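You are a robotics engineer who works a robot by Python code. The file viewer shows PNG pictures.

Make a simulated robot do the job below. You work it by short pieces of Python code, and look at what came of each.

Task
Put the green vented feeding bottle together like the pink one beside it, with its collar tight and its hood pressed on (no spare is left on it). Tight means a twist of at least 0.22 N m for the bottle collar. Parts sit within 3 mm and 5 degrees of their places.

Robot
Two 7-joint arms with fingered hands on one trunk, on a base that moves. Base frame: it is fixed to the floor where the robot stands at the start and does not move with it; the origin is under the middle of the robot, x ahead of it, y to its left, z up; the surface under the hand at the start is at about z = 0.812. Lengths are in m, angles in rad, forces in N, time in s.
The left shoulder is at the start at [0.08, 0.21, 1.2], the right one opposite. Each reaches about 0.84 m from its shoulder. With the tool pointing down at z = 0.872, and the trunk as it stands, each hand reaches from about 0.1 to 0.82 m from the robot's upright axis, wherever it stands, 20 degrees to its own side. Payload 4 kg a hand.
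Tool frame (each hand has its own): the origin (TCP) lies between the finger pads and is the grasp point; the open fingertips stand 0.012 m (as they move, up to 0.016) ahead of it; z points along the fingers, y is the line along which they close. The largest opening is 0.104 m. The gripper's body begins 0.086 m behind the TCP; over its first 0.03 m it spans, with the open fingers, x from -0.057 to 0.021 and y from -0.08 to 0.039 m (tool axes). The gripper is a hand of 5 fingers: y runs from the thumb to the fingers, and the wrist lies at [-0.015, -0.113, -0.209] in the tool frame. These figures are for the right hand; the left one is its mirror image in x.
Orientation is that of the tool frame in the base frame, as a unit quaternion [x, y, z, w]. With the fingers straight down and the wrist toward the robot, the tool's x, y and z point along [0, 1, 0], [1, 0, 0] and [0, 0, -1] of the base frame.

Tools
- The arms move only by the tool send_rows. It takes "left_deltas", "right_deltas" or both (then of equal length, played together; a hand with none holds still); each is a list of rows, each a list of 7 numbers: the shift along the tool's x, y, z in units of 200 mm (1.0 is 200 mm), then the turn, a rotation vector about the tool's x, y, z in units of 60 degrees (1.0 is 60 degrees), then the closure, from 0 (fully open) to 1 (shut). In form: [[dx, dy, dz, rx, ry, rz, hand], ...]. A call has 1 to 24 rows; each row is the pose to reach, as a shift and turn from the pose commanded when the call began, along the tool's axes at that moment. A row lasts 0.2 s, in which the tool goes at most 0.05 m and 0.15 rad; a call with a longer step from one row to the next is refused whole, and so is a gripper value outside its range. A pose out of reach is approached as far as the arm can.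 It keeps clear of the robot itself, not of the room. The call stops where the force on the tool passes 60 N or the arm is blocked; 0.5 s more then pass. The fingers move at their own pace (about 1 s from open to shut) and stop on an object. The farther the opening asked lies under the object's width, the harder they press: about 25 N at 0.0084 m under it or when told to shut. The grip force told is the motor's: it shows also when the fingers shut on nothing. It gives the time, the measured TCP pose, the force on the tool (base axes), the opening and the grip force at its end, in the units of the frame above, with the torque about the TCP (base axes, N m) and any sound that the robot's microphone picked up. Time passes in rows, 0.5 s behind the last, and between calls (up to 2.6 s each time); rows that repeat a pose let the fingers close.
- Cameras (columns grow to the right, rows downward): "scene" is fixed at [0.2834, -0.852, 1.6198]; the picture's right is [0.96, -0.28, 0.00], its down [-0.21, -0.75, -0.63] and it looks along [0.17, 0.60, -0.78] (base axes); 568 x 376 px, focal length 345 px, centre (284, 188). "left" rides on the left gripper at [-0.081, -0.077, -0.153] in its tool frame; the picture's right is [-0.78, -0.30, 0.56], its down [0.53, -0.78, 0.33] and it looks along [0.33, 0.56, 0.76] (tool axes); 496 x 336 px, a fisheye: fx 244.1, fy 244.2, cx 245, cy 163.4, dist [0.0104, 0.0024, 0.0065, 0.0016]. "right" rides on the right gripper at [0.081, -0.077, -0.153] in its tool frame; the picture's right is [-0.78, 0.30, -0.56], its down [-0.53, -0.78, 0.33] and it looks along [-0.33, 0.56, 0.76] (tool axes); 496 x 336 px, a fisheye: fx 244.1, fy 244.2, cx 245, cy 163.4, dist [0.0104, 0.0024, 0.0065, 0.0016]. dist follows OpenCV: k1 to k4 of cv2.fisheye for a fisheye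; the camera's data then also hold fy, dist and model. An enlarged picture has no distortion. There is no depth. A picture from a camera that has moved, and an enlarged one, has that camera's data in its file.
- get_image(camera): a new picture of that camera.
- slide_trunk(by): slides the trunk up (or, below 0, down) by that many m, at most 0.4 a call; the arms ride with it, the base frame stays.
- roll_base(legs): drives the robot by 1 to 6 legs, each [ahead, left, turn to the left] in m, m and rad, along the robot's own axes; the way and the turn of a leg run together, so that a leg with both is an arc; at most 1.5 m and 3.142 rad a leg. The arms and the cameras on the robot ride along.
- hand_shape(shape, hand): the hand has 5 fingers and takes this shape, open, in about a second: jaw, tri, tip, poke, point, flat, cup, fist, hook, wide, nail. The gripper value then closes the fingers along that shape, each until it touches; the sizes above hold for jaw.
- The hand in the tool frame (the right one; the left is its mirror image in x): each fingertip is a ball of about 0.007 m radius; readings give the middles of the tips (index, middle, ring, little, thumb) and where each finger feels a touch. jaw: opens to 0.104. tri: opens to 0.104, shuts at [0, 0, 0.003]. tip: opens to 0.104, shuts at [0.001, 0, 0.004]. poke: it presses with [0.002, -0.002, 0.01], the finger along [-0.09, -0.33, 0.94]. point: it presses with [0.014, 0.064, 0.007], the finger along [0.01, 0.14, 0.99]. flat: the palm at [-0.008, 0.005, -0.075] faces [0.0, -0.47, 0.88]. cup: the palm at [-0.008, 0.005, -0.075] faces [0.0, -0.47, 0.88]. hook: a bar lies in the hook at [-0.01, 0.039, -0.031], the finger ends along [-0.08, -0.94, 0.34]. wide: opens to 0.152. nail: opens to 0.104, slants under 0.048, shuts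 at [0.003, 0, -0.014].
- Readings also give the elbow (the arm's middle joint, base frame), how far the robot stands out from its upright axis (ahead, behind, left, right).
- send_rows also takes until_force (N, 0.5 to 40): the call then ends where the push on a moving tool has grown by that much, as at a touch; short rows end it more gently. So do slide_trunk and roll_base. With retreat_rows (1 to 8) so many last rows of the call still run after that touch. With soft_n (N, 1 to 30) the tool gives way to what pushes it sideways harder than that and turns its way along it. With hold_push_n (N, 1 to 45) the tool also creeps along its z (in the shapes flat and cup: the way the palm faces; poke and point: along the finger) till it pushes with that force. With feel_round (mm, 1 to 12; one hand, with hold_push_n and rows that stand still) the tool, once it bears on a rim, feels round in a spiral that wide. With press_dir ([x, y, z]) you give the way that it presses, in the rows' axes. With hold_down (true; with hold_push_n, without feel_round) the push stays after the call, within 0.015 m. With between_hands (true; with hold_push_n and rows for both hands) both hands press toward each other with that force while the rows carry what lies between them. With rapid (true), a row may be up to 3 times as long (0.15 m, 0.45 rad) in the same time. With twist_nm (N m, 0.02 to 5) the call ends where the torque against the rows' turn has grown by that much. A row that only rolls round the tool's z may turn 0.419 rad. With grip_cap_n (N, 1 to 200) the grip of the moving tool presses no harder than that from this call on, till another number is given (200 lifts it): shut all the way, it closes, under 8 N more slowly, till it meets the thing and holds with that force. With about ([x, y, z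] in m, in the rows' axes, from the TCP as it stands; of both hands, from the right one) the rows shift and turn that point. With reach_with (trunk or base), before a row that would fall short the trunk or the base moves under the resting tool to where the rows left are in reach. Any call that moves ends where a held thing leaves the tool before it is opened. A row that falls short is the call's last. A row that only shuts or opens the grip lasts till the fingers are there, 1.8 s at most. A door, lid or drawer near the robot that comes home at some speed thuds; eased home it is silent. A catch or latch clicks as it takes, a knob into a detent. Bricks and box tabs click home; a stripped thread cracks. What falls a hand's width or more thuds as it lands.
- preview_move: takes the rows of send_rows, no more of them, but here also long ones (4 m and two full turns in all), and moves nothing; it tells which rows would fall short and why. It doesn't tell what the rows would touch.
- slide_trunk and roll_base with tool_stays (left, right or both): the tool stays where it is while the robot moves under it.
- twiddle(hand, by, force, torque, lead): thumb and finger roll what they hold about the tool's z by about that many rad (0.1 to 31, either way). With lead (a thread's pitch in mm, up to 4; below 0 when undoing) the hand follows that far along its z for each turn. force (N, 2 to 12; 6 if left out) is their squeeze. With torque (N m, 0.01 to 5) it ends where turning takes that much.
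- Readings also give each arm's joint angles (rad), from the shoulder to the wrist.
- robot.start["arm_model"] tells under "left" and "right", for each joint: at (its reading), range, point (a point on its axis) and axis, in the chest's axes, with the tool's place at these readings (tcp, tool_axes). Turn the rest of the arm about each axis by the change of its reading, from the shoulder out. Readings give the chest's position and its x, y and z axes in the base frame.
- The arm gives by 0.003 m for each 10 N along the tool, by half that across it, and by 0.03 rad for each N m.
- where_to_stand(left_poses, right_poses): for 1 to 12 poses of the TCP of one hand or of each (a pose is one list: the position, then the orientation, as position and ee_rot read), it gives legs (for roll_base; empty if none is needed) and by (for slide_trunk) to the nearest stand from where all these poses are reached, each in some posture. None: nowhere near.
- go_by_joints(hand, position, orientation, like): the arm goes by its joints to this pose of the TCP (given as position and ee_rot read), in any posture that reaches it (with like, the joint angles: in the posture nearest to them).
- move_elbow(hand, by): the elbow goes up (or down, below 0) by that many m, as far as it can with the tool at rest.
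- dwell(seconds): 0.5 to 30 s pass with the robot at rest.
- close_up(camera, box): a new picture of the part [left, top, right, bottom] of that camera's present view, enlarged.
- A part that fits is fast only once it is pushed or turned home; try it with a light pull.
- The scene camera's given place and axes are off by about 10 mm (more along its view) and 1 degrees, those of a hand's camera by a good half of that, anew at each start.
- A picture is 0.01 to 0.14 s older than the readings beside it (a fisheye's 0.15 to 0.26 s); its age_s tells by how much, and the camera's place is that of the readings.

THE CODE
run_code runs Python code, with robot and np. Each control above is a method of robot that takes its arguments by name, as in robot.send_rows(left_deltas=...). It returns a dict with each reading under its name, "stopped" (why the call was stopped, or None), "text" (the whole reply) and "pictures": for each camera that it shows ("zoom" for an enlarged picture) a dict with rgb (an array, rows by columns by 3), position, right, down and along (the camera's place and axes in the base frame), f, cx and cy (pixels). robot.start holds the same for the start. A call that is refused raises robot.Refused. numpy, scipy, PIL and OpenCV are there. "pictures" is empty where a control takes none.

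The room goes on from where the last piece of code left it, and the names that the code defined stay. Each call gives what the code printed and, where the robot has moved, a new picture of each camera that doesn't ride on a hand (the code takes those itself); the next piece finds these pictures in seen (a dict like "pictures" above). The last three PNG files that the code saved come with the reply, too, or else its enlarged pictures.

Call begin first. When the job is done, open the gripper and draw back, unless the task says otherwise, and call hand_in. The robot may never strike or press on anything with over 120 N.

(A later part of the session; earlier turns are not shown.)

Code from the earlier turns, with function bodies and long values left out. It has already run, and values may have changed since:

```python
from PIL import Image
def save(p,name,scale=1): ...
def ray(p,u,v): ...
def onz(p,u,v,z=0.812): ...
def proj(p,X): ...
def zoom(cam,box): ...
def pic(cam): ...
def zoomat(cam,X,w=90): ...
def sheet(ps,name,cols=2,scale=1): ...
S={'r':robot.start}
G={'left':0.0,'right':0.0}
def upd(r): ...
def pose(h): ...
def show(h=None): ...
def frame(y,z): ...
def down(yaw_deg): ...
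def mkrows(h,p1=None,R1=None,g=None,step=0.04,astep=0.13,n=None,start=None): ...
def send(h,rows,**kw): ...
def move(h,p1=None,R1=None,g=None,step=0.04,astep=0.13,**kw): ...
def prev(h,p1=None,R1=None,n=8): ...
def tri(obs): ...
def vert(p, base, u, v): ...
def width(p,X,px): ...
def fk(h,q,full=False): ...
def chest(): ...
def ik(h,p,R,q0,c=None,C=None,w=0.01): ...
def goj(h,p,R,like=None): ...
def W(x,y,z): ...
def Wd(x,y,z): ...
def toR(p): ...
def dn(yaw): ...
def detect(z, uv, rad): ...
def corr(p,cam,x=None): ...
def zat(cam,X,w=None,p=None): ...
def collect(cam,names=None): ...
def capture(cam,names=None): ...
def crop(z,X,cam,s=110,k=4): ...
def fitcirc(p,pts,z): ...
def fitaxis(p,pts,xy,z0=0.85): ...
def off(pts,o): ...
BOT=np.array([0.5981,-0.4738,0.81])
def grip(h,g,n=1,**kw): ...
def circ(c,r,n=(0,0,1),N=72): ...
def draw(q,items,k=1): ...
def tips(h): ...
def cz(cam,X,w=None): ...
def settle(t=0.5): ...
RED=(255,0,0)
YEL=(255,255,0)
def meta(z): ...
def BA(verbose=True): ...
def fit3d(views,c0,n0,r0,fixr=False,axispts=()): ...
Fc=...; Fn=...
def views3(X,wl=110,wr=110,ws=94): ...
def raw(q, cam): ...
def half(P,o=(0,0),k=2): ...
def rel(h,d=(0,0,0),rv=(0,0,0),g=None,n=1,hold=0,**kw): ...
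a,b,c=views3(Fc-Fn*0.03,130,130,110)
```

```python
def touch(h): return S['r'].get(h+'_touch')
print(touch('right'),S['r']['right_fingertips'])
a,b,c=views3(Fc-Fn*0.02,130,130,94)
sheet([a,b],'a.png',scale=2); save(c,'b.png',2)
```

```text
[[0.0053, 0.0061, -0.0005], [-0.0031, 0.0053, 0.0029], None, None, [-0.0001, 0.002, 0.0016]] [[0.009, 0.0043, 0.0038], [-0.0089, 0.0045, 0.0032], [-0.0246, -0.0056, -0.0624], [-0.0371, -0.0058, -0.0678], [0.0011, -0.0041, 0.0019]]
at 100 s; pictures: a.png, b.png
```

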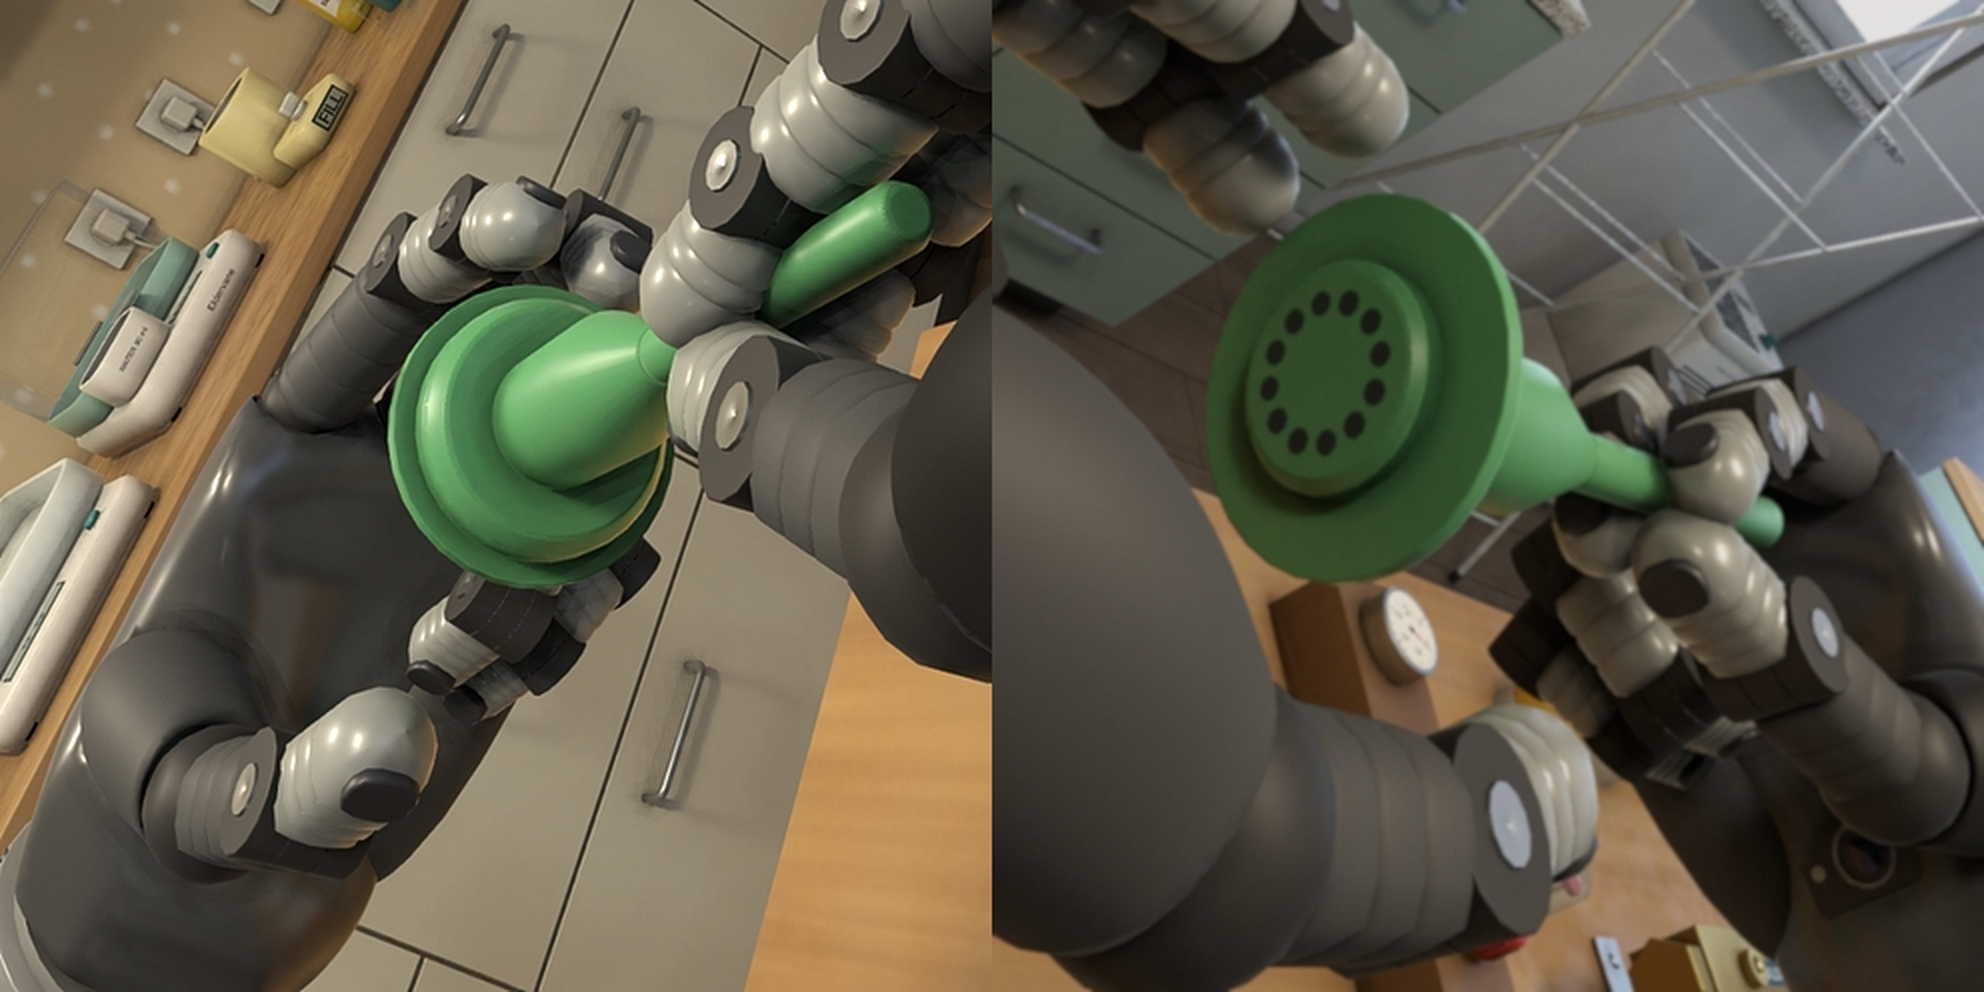

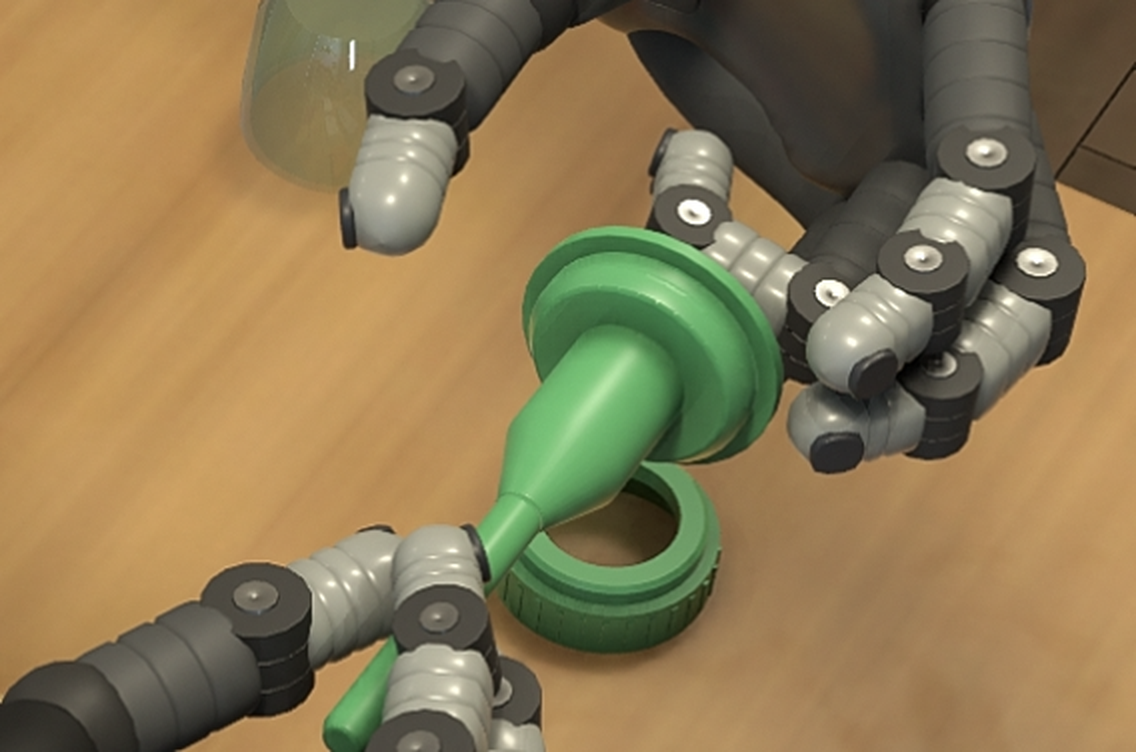

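```python
vb=half([(1208,420),(1235,305),(1300,228),(1385,195),(1465,222),(1510,290),(1518,370),(1490,480),(1425,555),(1345,581),(1270,555),(1225,500)],(992,0))
va=half([(390,435),(415,340),(460,300),(525,286),(580,297),(672,470),(635,555),(545,588),(460,560),(410,505)])
vc=half([(524,310),(545,258),(610,230),(690,250),(755,310),(782,375),(770,425),(705,462)])
p,R=pose('left')
ax=[(c,(521/2,511/2)),(c,(340/2,738/2)),(b,((1600-992)/2,466/2)),(b,((1765-992)/2,522/2)),(a,(905/2,212/2)),(a,(657/2,357/2))]
for vs in ([(b,vb),(c,vc)],[(a,va),(b,vb),(c,vc)]):
    c_,n_,r_,res=fit3d(vs,Fc+Wd(0.012,0,0),Fn,0.0225,axispts=ax); print(R.inv().apply(c_-p),R.inv().apply(n_),r_,np.round(res,1))
    if len(vs)==2: F2=(c_,n_)
# each hand camera alone
for vs,ax_ in (([(b,vb)],ax[2:4]),([(a,va)],ax[4:])):
    c_,n_,r_,res=fit3d(vs,F2[0],F2[1],0.0227,fixr=True,axispts=ax_); print(R.inv().apply(c_-p),R.inv().apply(n_),r_,np.abs(res).max())
tipv,_=tri([(c,340/2,738/2),(b,(1768-992)/2,522/2)]); print(R.inv().apply(tipv-p),_,np.linalg.norm(tipv-F2[0]))
```

```text
[0.0052 0.0077 0.0077] [ 0.0765  0.0641 -0.995 ] 0.022667829558448167 [-0.2 -0.5 -0.1  0.2  0.2 -0.   0.  -0.5 -0.4  0.2  0.6  0.2  0.1 -0.3  0.   0.3 -0.   0.2  0.   0.1  0.1  0.4 -0.6 -1.4  1.1  1.4  0. ]
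[0.0063 0.0076 0.0082] [ 0.0903  0.0609 -0.994 ] 0.022797325566245908 [-1.  -0.9 -0.9 -0.9 -0.3  1.2  2.2  0.8 -0.4 -0.8  0.1 -0.4 -0.2 -0.4 -0.7 -0.9 -0.6 -0.6 -0.   1.   1.5  0.8 -0.5 -0.1  0.8  1.1  0.6  0.6 -0.1
 -1.1  0.3  0.5 -0.9 -1.1  1.5  1.   0. ]
[0.0067 0.0092 0.0108] [ 0.052   0.0217 -0.9984] 0.0227 0.28771050043703755
[0.0058 0.005  0.0137] [ 0.0446 -0.0009 -0.999 ] 0.0227 0.41946679347588517
[-0.0044  0.0015  0.1104] [0.0002 0.0002] 0.10333821390306183
at 100 s; pictures: none, as the robot has not moved
```

```python
Fc=p+R.apply([0.0057,0.008,0.0085]); Fn=R.apply([0.088,0.058,-0.994]); Fn/=np.linalg.norm(Fn)
RL3=frame(R.apply([0,1,0]),-Fn)
move('left',Fc-RL3.apply([0,0.0005,0.0015]),RL3,step=0.004,astep=0.04); settle(); show('left')
rel('left',g=0.47,hold=1); settle()
a,b,c=views3(Fc,120,120,94)
it=[(circ(Fc,0.0227,Fn),RED),(tips('left')[[0,1,4]],YEL)]
sheet([draw(a,it,2),draw(b,it,2)],'a.png'); Image.fromarray(draw(c,it,2)).save('b.png')
p,R=pose('left'); print(R.inv().apply(Fc-p),S['r']['left_fingertips'])
```

```text
left p [ 0.5018 -0.4342  1.1044] y [ 0.661 -0.751  0.009] z [-0.746 -0.655  0.12 ] F [0.4, 0.0, -0.8] M [0.0, -0.01, -0.01] gap 0.0641 gf 0.1 q [1.066, 0.244, -1.244, 1.616, 1.819, -0.696, 0.129] elb [0.444, 0.0494, 1.0056]
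[0.0008 0.0004 0.0006] [[-0.0086, 0.035, 0.0037], [0.0089, 0.0345, 0.0036], [0.0243, -0.0068, -0.0547], [0.0371, -0.0083, -0.0611], [0.0004, -0.0342, 0.0024]]
at 103 s; pictures: scene, a.png, b.png
```

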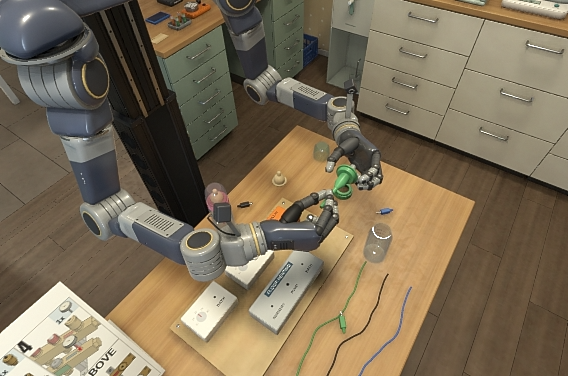

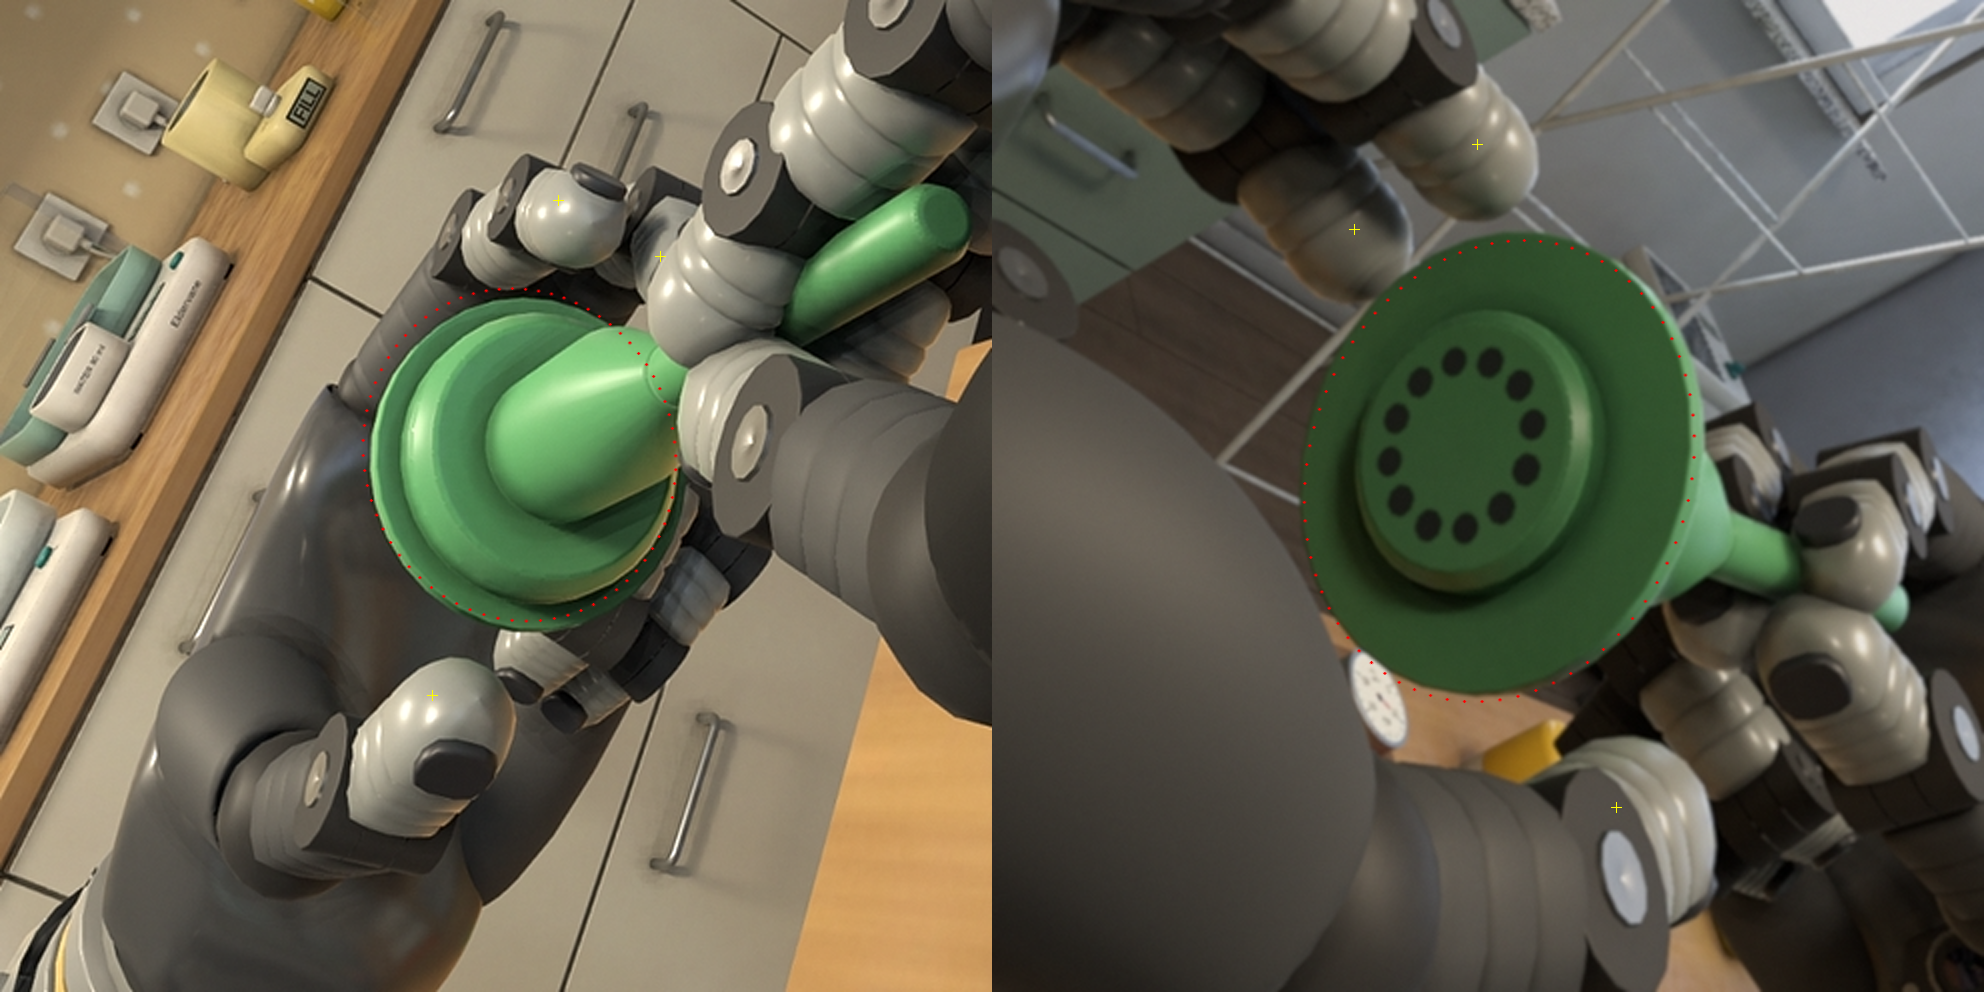

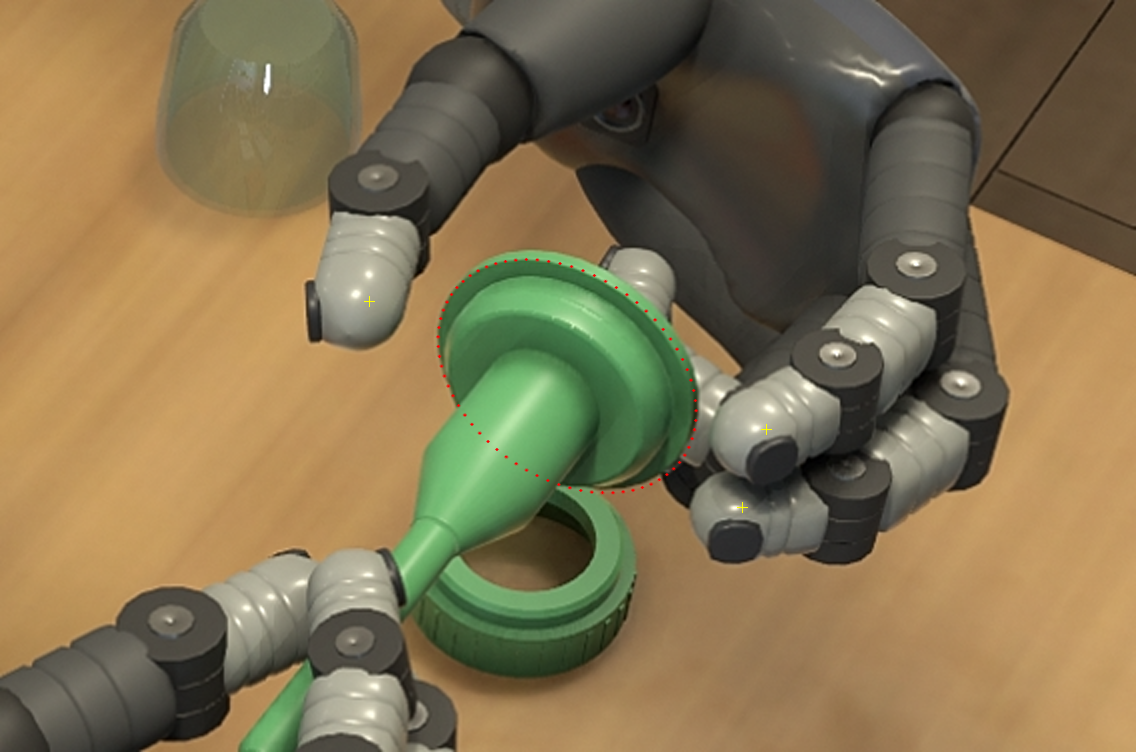

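```python
rel('left',[0.0005,0.001,-0.0007],hold=1)
r=send('left',[[0,0,0,0,0,0,0.54],[0,0,0,0,0,0,0.62],[0,0,0,0,0,0,0.8],[0,0,0,0,0,0,0.8]],grip_cap_n=7); settle(); show()
print(touch('left'),S['r']['left_fingertips'],touch('right'))
a,b,c=views3(Fc,120,120,94)
sheet([a,b,c],'a.png',scale=1.4)
```

```text
left p [ 0.5018 -0.4343  1.1024] y [ 0.661 -0.75   0.012] z [-0.746 -0.655  0.119] F [-1.0, 0.5, -0.6] M [0.01, -0.03, 0.03] gap 0.0252 gf 4.9 q [1.063, 0.246, -1.243, 1.611, 1.822, -0.696, 0.126] elb [0.4408, 0.0477, 1.0073]
right p [ 0.4426 -0.4766  1.1092] y [ 0.645 -0.764 -0.006] z [ 0.764  0.645 -0.001] F [0.4, 0.1, 0.5] M [-0.01, 0.01, -0.01] gap 0.0 gf 3.2 q [1.103, 0.278, -1.089, 1.679, 1.637, -0.92, 0.298] elb [0.0161, -0.3117, 1.0109]
[[-0.0081, 0.0227, -0.011], [0.0087, 0.0173, -0.0033], None, None, [-0.0007, -0.0192, -0.011]] [[-0.0093, 0.0186, 0.003], [0.0094, 0.0173, 0.0027], [0.025, -0.0054, -0.0654], [0.0375, -0.0056, -0.069], [0.0004, -0.0172, 0.0021]] [[0.0049, 0.0077, -0.0033], None, None, None, None]
at 106 s; pictures: scene, a.png
```

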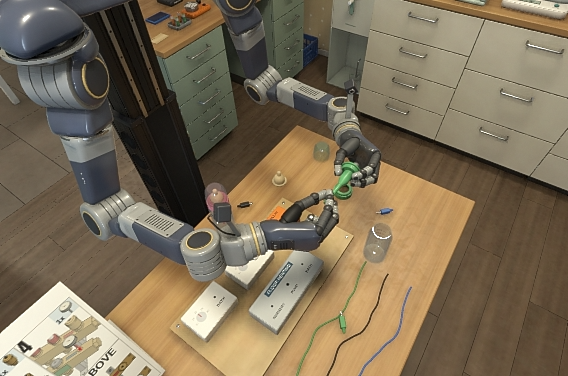

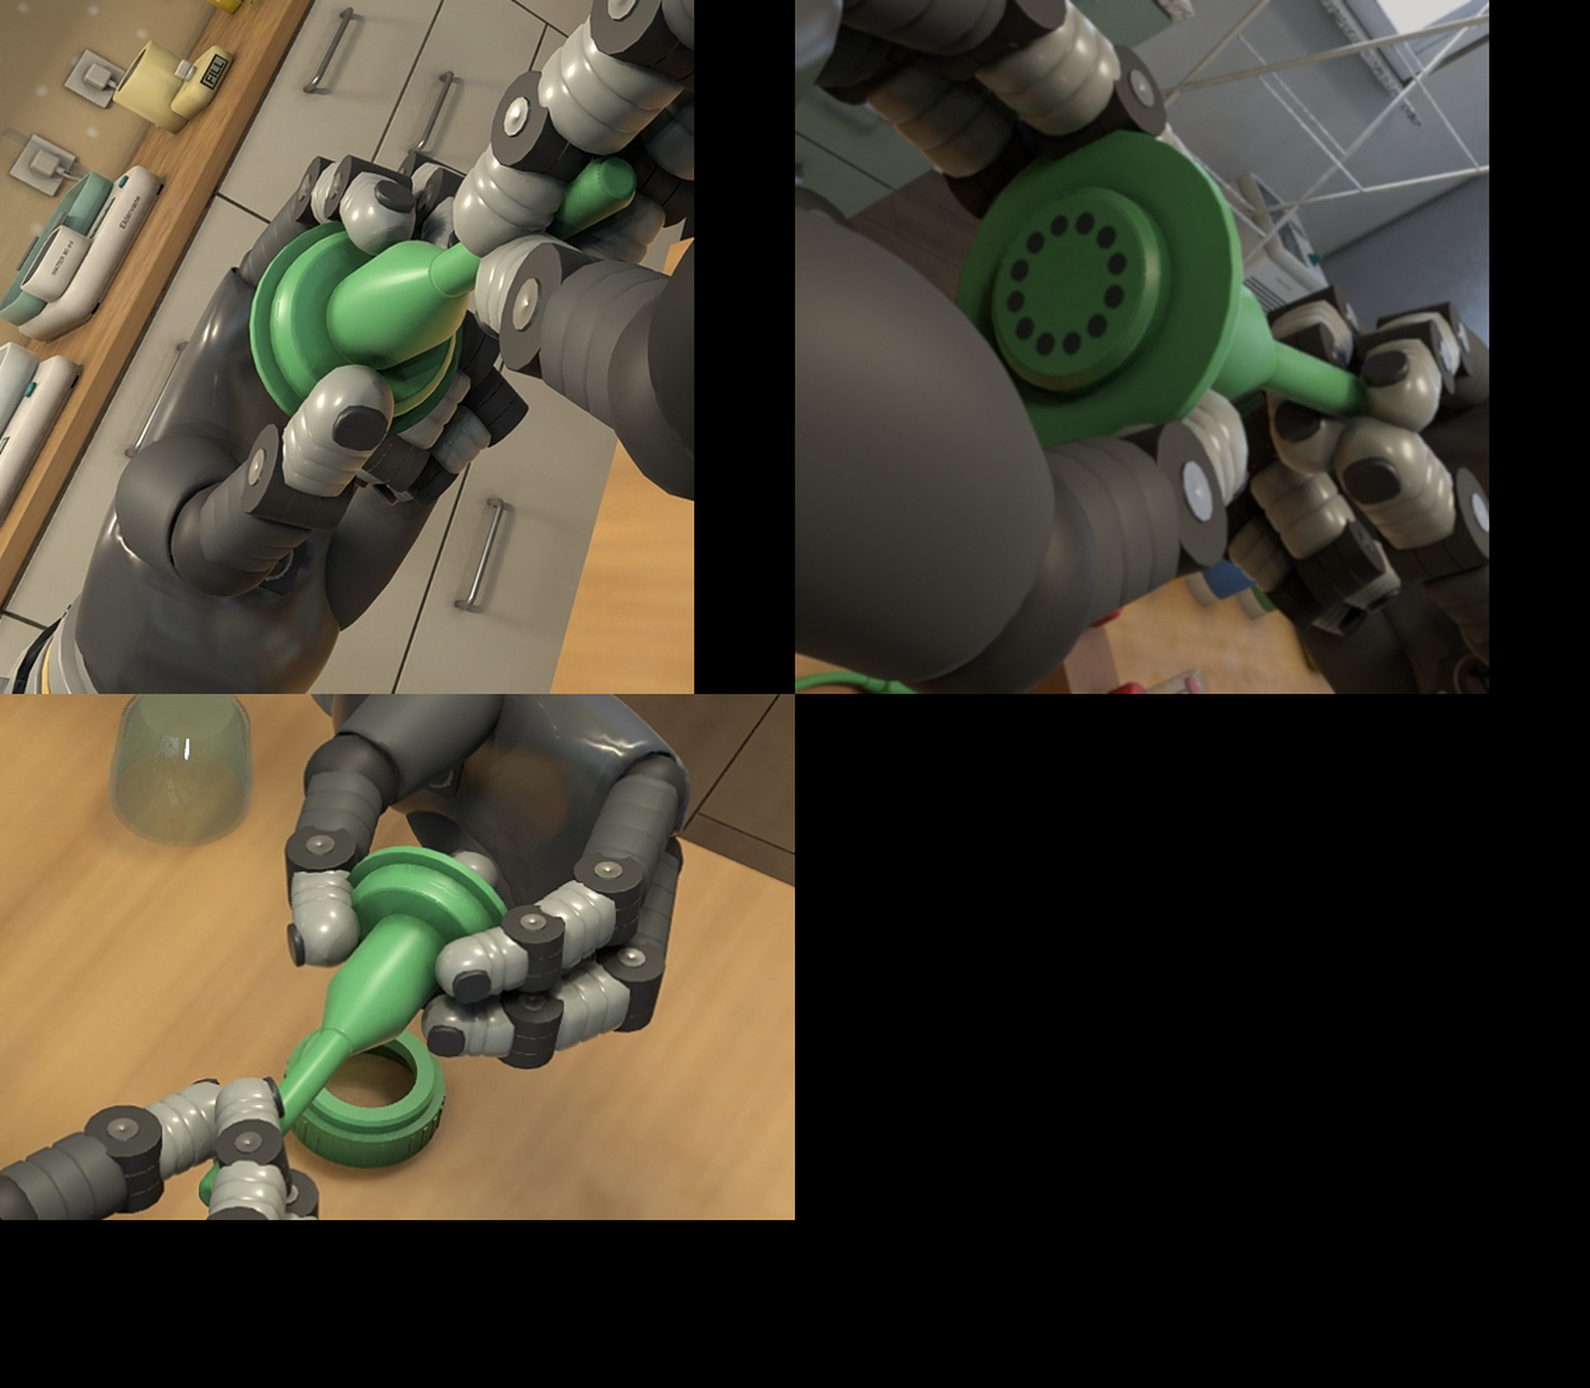

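```python
p,R=pose('right'); zl=pose('left')[1].apply([0,0,1])
move('right',p+zl*0.012,step=0.003); settle(); show(); print(touch('left'),touch('right'))
move('right',p+zl*0.04,step=0.004); settle(); show(); print(touch('left'),touch('right'))
a,b,c=views3(Fc-Fn*0.02,130,130,110)
sheet([a,b,c],'a.png',scale=1.3)
```

```text
left p [ 0.5019 -0.4343  1.1023] y [ 0.661 -0.75   0.012] z [-0.746 -0.655  0.119] F [-0.1, 0.2, 0.7] M [-0.01, -0.03, 0.02] gap 0.0224 gf 4.3 q [1.063, 0.248, -1.243, 1.613, 1.822, -0.696, 0.127] elb [0.4431, 0.0523, 1.0094]
right p [ 0.4338 -0.4846  1.1111] y [ 0.645 -0.764 -0.004] z [ 0.764  0.645 -0.003] F [-0.7, -0.1, -0.5] M [-0.01, -0.02, 0.01] gap 0.0 gf 3.4 q [1.138, 0.297, -1.1, 1.674, 1.665, -0.942, 0.293] elb [0.009, -0.3144, 1.0112]
[[-0.009, 0.023, -0.0113], [0.007, 0.0151, -0.0028], None, None, [0.0003, -0.0189, -0.0125]] None
STOPPED stopped in row 4 (right hand): the held thing left the tool; the commanded pose is now the measured one
left p [ 0.5019 -0.4342  1.1023] y [ 0.661 -0.75   0.012] z [-0.746 -0.655  0.119] F [0.2, 0.4, -0.1] M [0.0, -0.01, 0.0] gap 0.0216 gf 2.5 q [1.063, 0.248, -1.243, 1.613, 1.822, -0.696, 0.127] elb [0.4431, 0.0523, 1.0094]
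right p [ 0.428  -0.4896  1.1126] y [ 0.645 -0.764 -0.004] z [ 0.764  0.645 -0.003] F [-0.7, -0.2, -0.9] M [-0.03, -0.02, 0.01] gap 0.0 gf 4.1 q [1.147, 0.307, -1.084, 1.669, 1.677, -0.963, 0.291] elb [0.0078, -0.3164, 1.0106]
[[-0.0084, 0.0233, -0.013], [0.0066, 0.0126, -0.0013], None, None, [-0.0002, -0.0205, -0.0117]] None
at 110 s; pictures: scene, a.png
```

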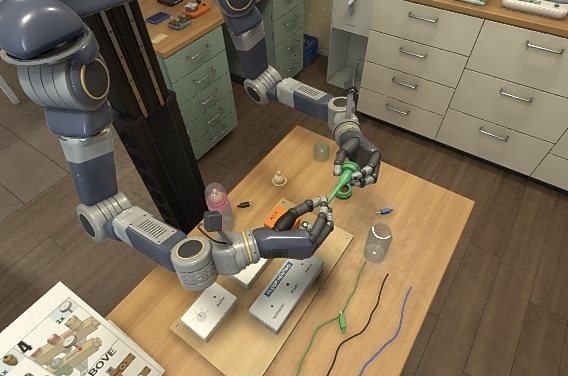

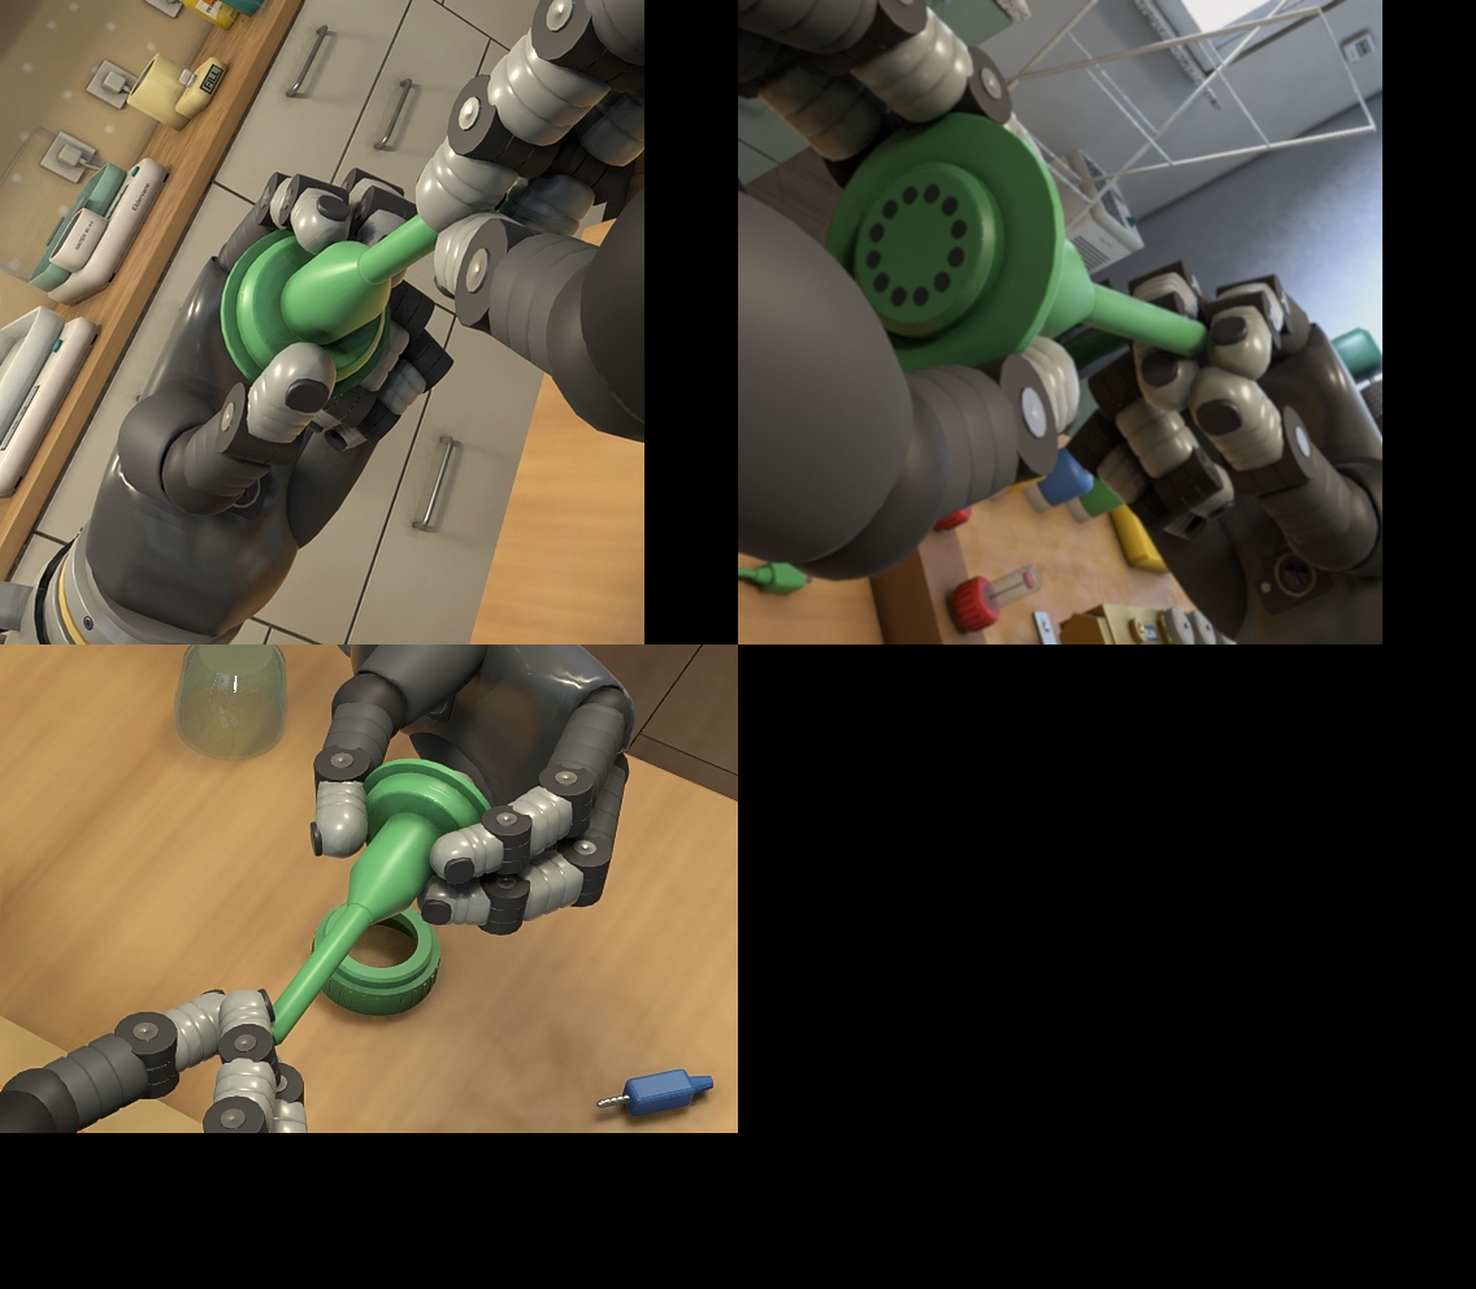

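```python
send('left',[[0,0,0,0,0,0,0.85],[0,0,0,0,0,0,0.85]],grip_cap_n=5); show('left'); print(touch('left'))
p,R=pose('right')
move('right',p+zl*0.06-Wd(0.01,0,0),step=0.015); settle(); show(); print(touch('left'),S['r']['left_fingertips'])
a,b,c=views3(Fc-Fn*0.02,130,130,110)
sheet([a,b,c],'a.png',scale=1.3)
```

```text
left p [ 0.5019 -0.4342  1.1023] y [ 0.661 -0.751  0.009] z [-0.746 -0.655  0.12 ] F [0.8, 0.2, -1.2] M [0.01, 0.0, 0.01] gap 0.0217 gf 3.2 q [1.063, 0.248, -1.243, 1.613, 1.822, -0.696, 0.127] elb [0.4431, 0.0523, 1.0094]
[[-0.0092, 0.0233, -0.013], [0.0062, 0.0122, 0.0011], None, None, [0.0003, -0.0183, -0.0131]]
left p [ 0.5017 -0.4344  1.1023] y [ 0.661 -0.75   0.012] z [-0.746 -0.655  0.119] F [-0.3, -0.3, 0.4] M [-0.02, -0.03, 0.0] gap 0.0195 gf 2.6 q [1.063, 0.248, -1.243, 1.613, 1.822, -0.696, 0.127] elb [0.4431, 0.0523, 1.0094]
right p [ 0.376  -0.5235  1.1194] y [ 0.645 -0.764 -0.004] z [ 0.764  0.645 -0.003] F [-1.1, 0.1, -0.3] M [-0.01, 0.03, 0.02] gap 0.0 gf 3.9 q [1.237, 0.351, -1.004, 1.634, 1.752, -1.129, 0.276] elb [-0.0021, -0.3226, 1.0164]
[[-0.0088, 0.0233, -0.0124], [0.0056, 0.0135, 0.0002], None, None, [0.0004, -0.0204, -0.0131]] [[-0.0085, 0.0178, 0.0033], [0.0095, 0.016, 0.0036], [0.0248, -0.0056, -0.0608], [0.0365, -0.0069, -0.0673], [-0.0003, -0.0174, 0.0026]]
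at 112 s; pictures: scene, a.png
```

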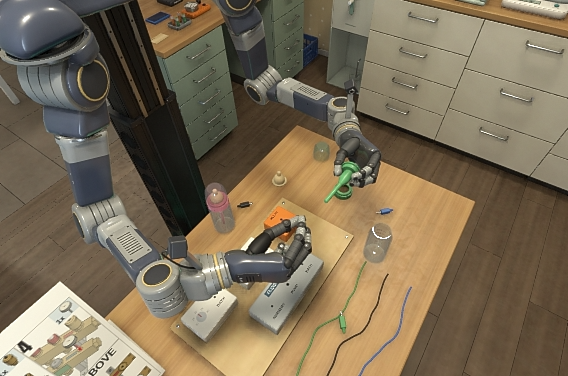

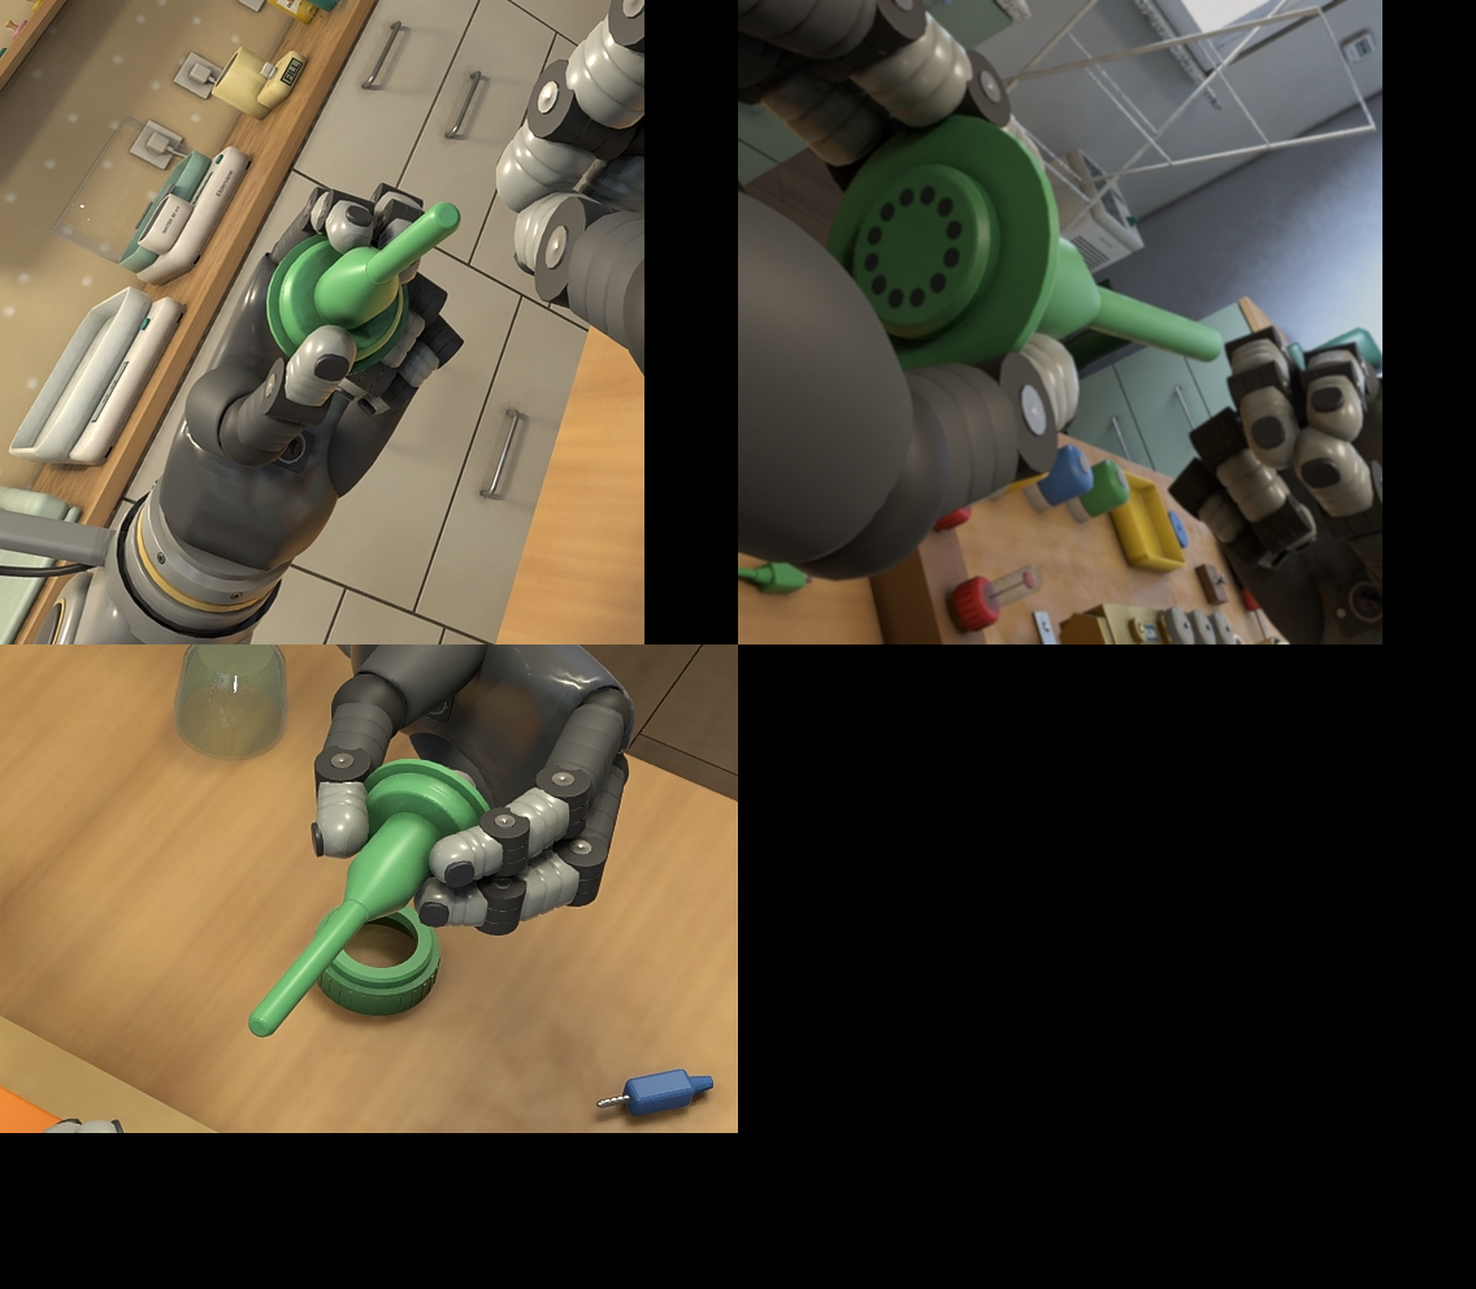

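```python
move('left',W(0.52,0.07,1.10),dn(0),step=0.02,astep=0.07); settle(); show('left'); print(touch('left'))
def Rhold(phi,al):
    phi=np.radians(phi); al=np.radians(al)
    z=np.array([np.cos(phi)*np.cos(al),np.sin(phi)*np.cos(al),-np.sin(al)]); y=np.array([np.sin(phi),-np.cos(phi),0])
    return frame(Wd(*y),Wd(*z))
def links(h,q):
    c,C=chest(); P,T,pts,axs=fk(h,q,True); return [toR(C@x+c) for x in (pts[3],pts[5],pts[6])]
for phi in (55,70,85):
  for al in (25,35):
    Rh=Rhold(phi,al); Ph=np.r_[BOT[:2],0.862]
    q_,e,el,mg=ik('right',Ph,Rh,S['r']['right_joint angles']); print(phi,al,np.round(q_,2),round(e,4),round(mg,2),*links('right',q_))
p,R=pose('left')
b=cz('left',p+[0,0,-0.02],140); c=cz('scene',p+[0,0,-0.02],130)
sheet([b,c],'a.png',scale=1.5)
```

```text
left p [ 0.5548 -0.4105  1.0997] y [ 0.645 -0.765 -0.004] z [-0.003  0.003 -1.   ] F [0.1, -0.1, 0.2] M [-0.03, 0.01, 0.0] gap 0.0195 gf 3.0 q [0.487, 1.365, -1.351, 1.77, 0.801, -1.581, 1.159] elb [0.6583, -0.0727, 1.2327]
[[-0.0073, 0.0229, -0.0122], [0.0067, 0.0135, -0.0016], None, None, [-0.0001, -0.0204, -0.0133]]
55 25 [ 0.13  0.41 -1.05  1.    2.04  0.46 -0.2 ] 0.0005 0.82 [ 0.1862 -0.2382  1.0189] [ 0.3913 -0.0342  0.9367] [ 0.455  -0.0169  0.9131]
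55 35 [ 0.16  0.5  -1.19  1.07  2.5   0.62 -0.61] 0.0006 0.36 [ 0.2126 -0.2476  1.0318] [ 0.4004 -0.0211  0.9696] [ 0.4613 -0.0078  0.9375]
70 25 [ 0.29  0.47 -1.15  0.96  1.83  0.1  -0.04] 0.0007 0.93 [ 0.1976 -0.2613  1.0272] [ 0.423  -0.0841  0.9366] [ 0.48   -0.0509  0.913 ]
70 35 [-0.1   0.34 -0.43  1.05  0.17 -0.28  1.14] 0.0015 1.02 [ 0.1645 -0.2072  1.0099] [ 0.4287 -0.0694  0.9696] [ 0.484  -0.0407  0.9376]
85 25 [ 0.18  0.5  -0.8   0.81  1.96 -0.36 -0.42] 0.0007 0.78 [ 0.2069 -0.2449  1.0286] [ 0.4665 -0.124   0.937 ] [ 0.513  -0.0772  0.9133]
85 35 [ 0.28  0.57 -1.07  0.93  1.29 -0.26  0.33] 0.0003 0.9 [ 0.223  -0.2672  1.041 ] [ 0.4679 -0.1082  0.9696] [ 0.514  -0.0662  0.9375]
at 119 s; pictures: scene, a.png
```

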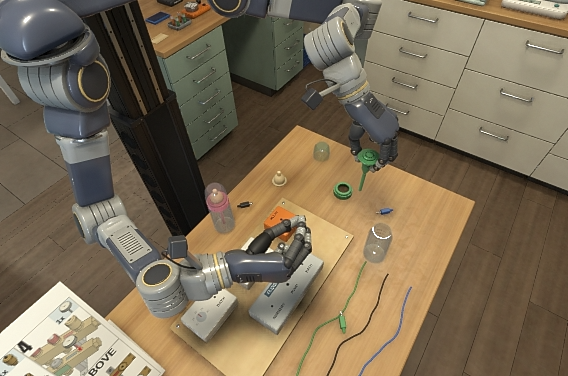

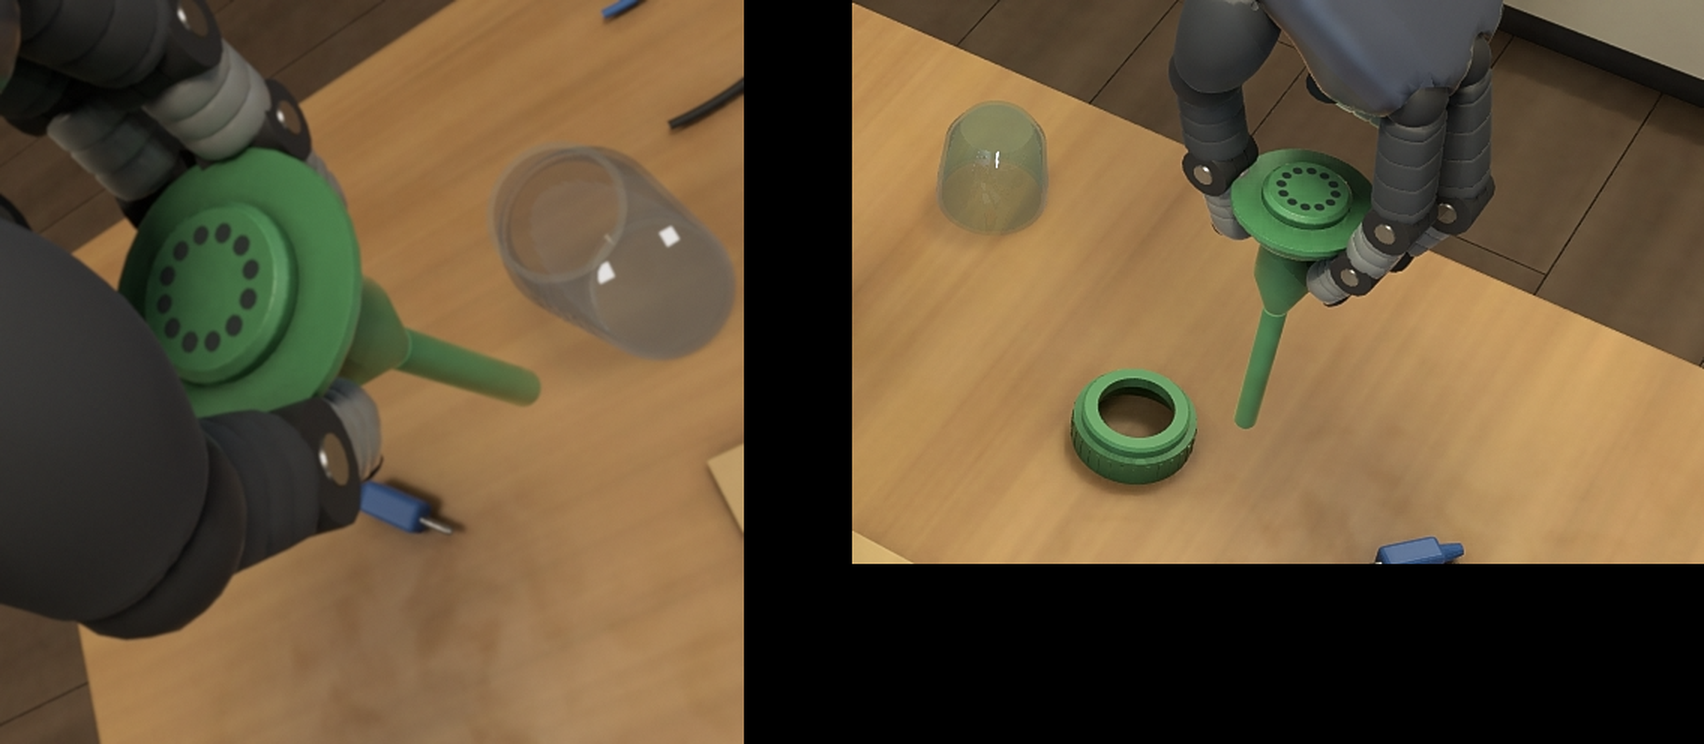

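```python
move('left',W(0.52,0.16,1.10),dn(0),step=0.02)
grip('right',0.0); upd(robot.hand_shape(shape='jaw',hand='right')); G['right']=0
Rh=Rhold(78,27); Ph=np.r_[BOT[:2],0.866]; zr=Rh.apply([0,0,1]); sdir=zr*[1,1,0]; sdir/=np.linalg.norm(sdir)
move('right',Ph-sdir*0.11+[0,0,0.14],Rh,step=0.03,astep=0.1); show('right'); print(links('right',S['r']['right_joint angles']))
move('right',Ph-sdir*0.09+[0,0,0.07],Rh,step=0.02); settle(); show('right'); print(links('right',S['r']['right_joint angles']))
a=cz('right',BOT+[0,0,0.06],150); c=cz('scene',BOT+[0,0,0.06],94); b=cz('left',BOT+[0,0,0.06],82)
it=[(circ(np.r_[BOT[:2],0.917],0.0229),RED),(circ(np.r_[BOT[:2],0.808],0.029),RED)]
sheet([draw(a,it,2),draw(b,it,2)],'a.png'); Image.fromarray(draw(c,it,2)).save('b.png')
```

```text
right p [ 0.503  -0.5248  1.0087] y [ 0.47  -0.883 -0.   ] z [ 0.789  0.42  -0.45 ] F [-0.3, -0.7, -0.3] M [0.04, 0.0, 0.02] gap 0.1036 gf 0.1 q [0.862, 0.442, -1.157, 1.552, 0.97, -0.614, 0.675] elb [0.0188, -0.3639, 1.0251]
[array([ 0.1456, -0.3098,  1.026 ]), array([ 0.4215, -0.2092,  1.0903]), array([ 0.4734, -0.1693,  1.0654])]
right p [ 0.5166 -0.5165  0.9344] y [ 0.47  -0.883 -0.002] z [ 0.785  0.419 -0.457] F [0.3, -0.4, -0.4] M [-0.05, 0.01, -0.03] gap 0.1036 gf 0.1 q [0.81, 0.41, -1.216, 1.344, 1.145, -0.428, 0.438] elb [0.0263, -0.364, 1.0186]
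[array([ 0.1443, -0.3008,  1.0217]), array([ 0.4244, -0.1915,  1.0185]), array([ 0.476 , -0.1517,  0.9929])]
at 127 s; pictures: scene, a.png, b.png
```

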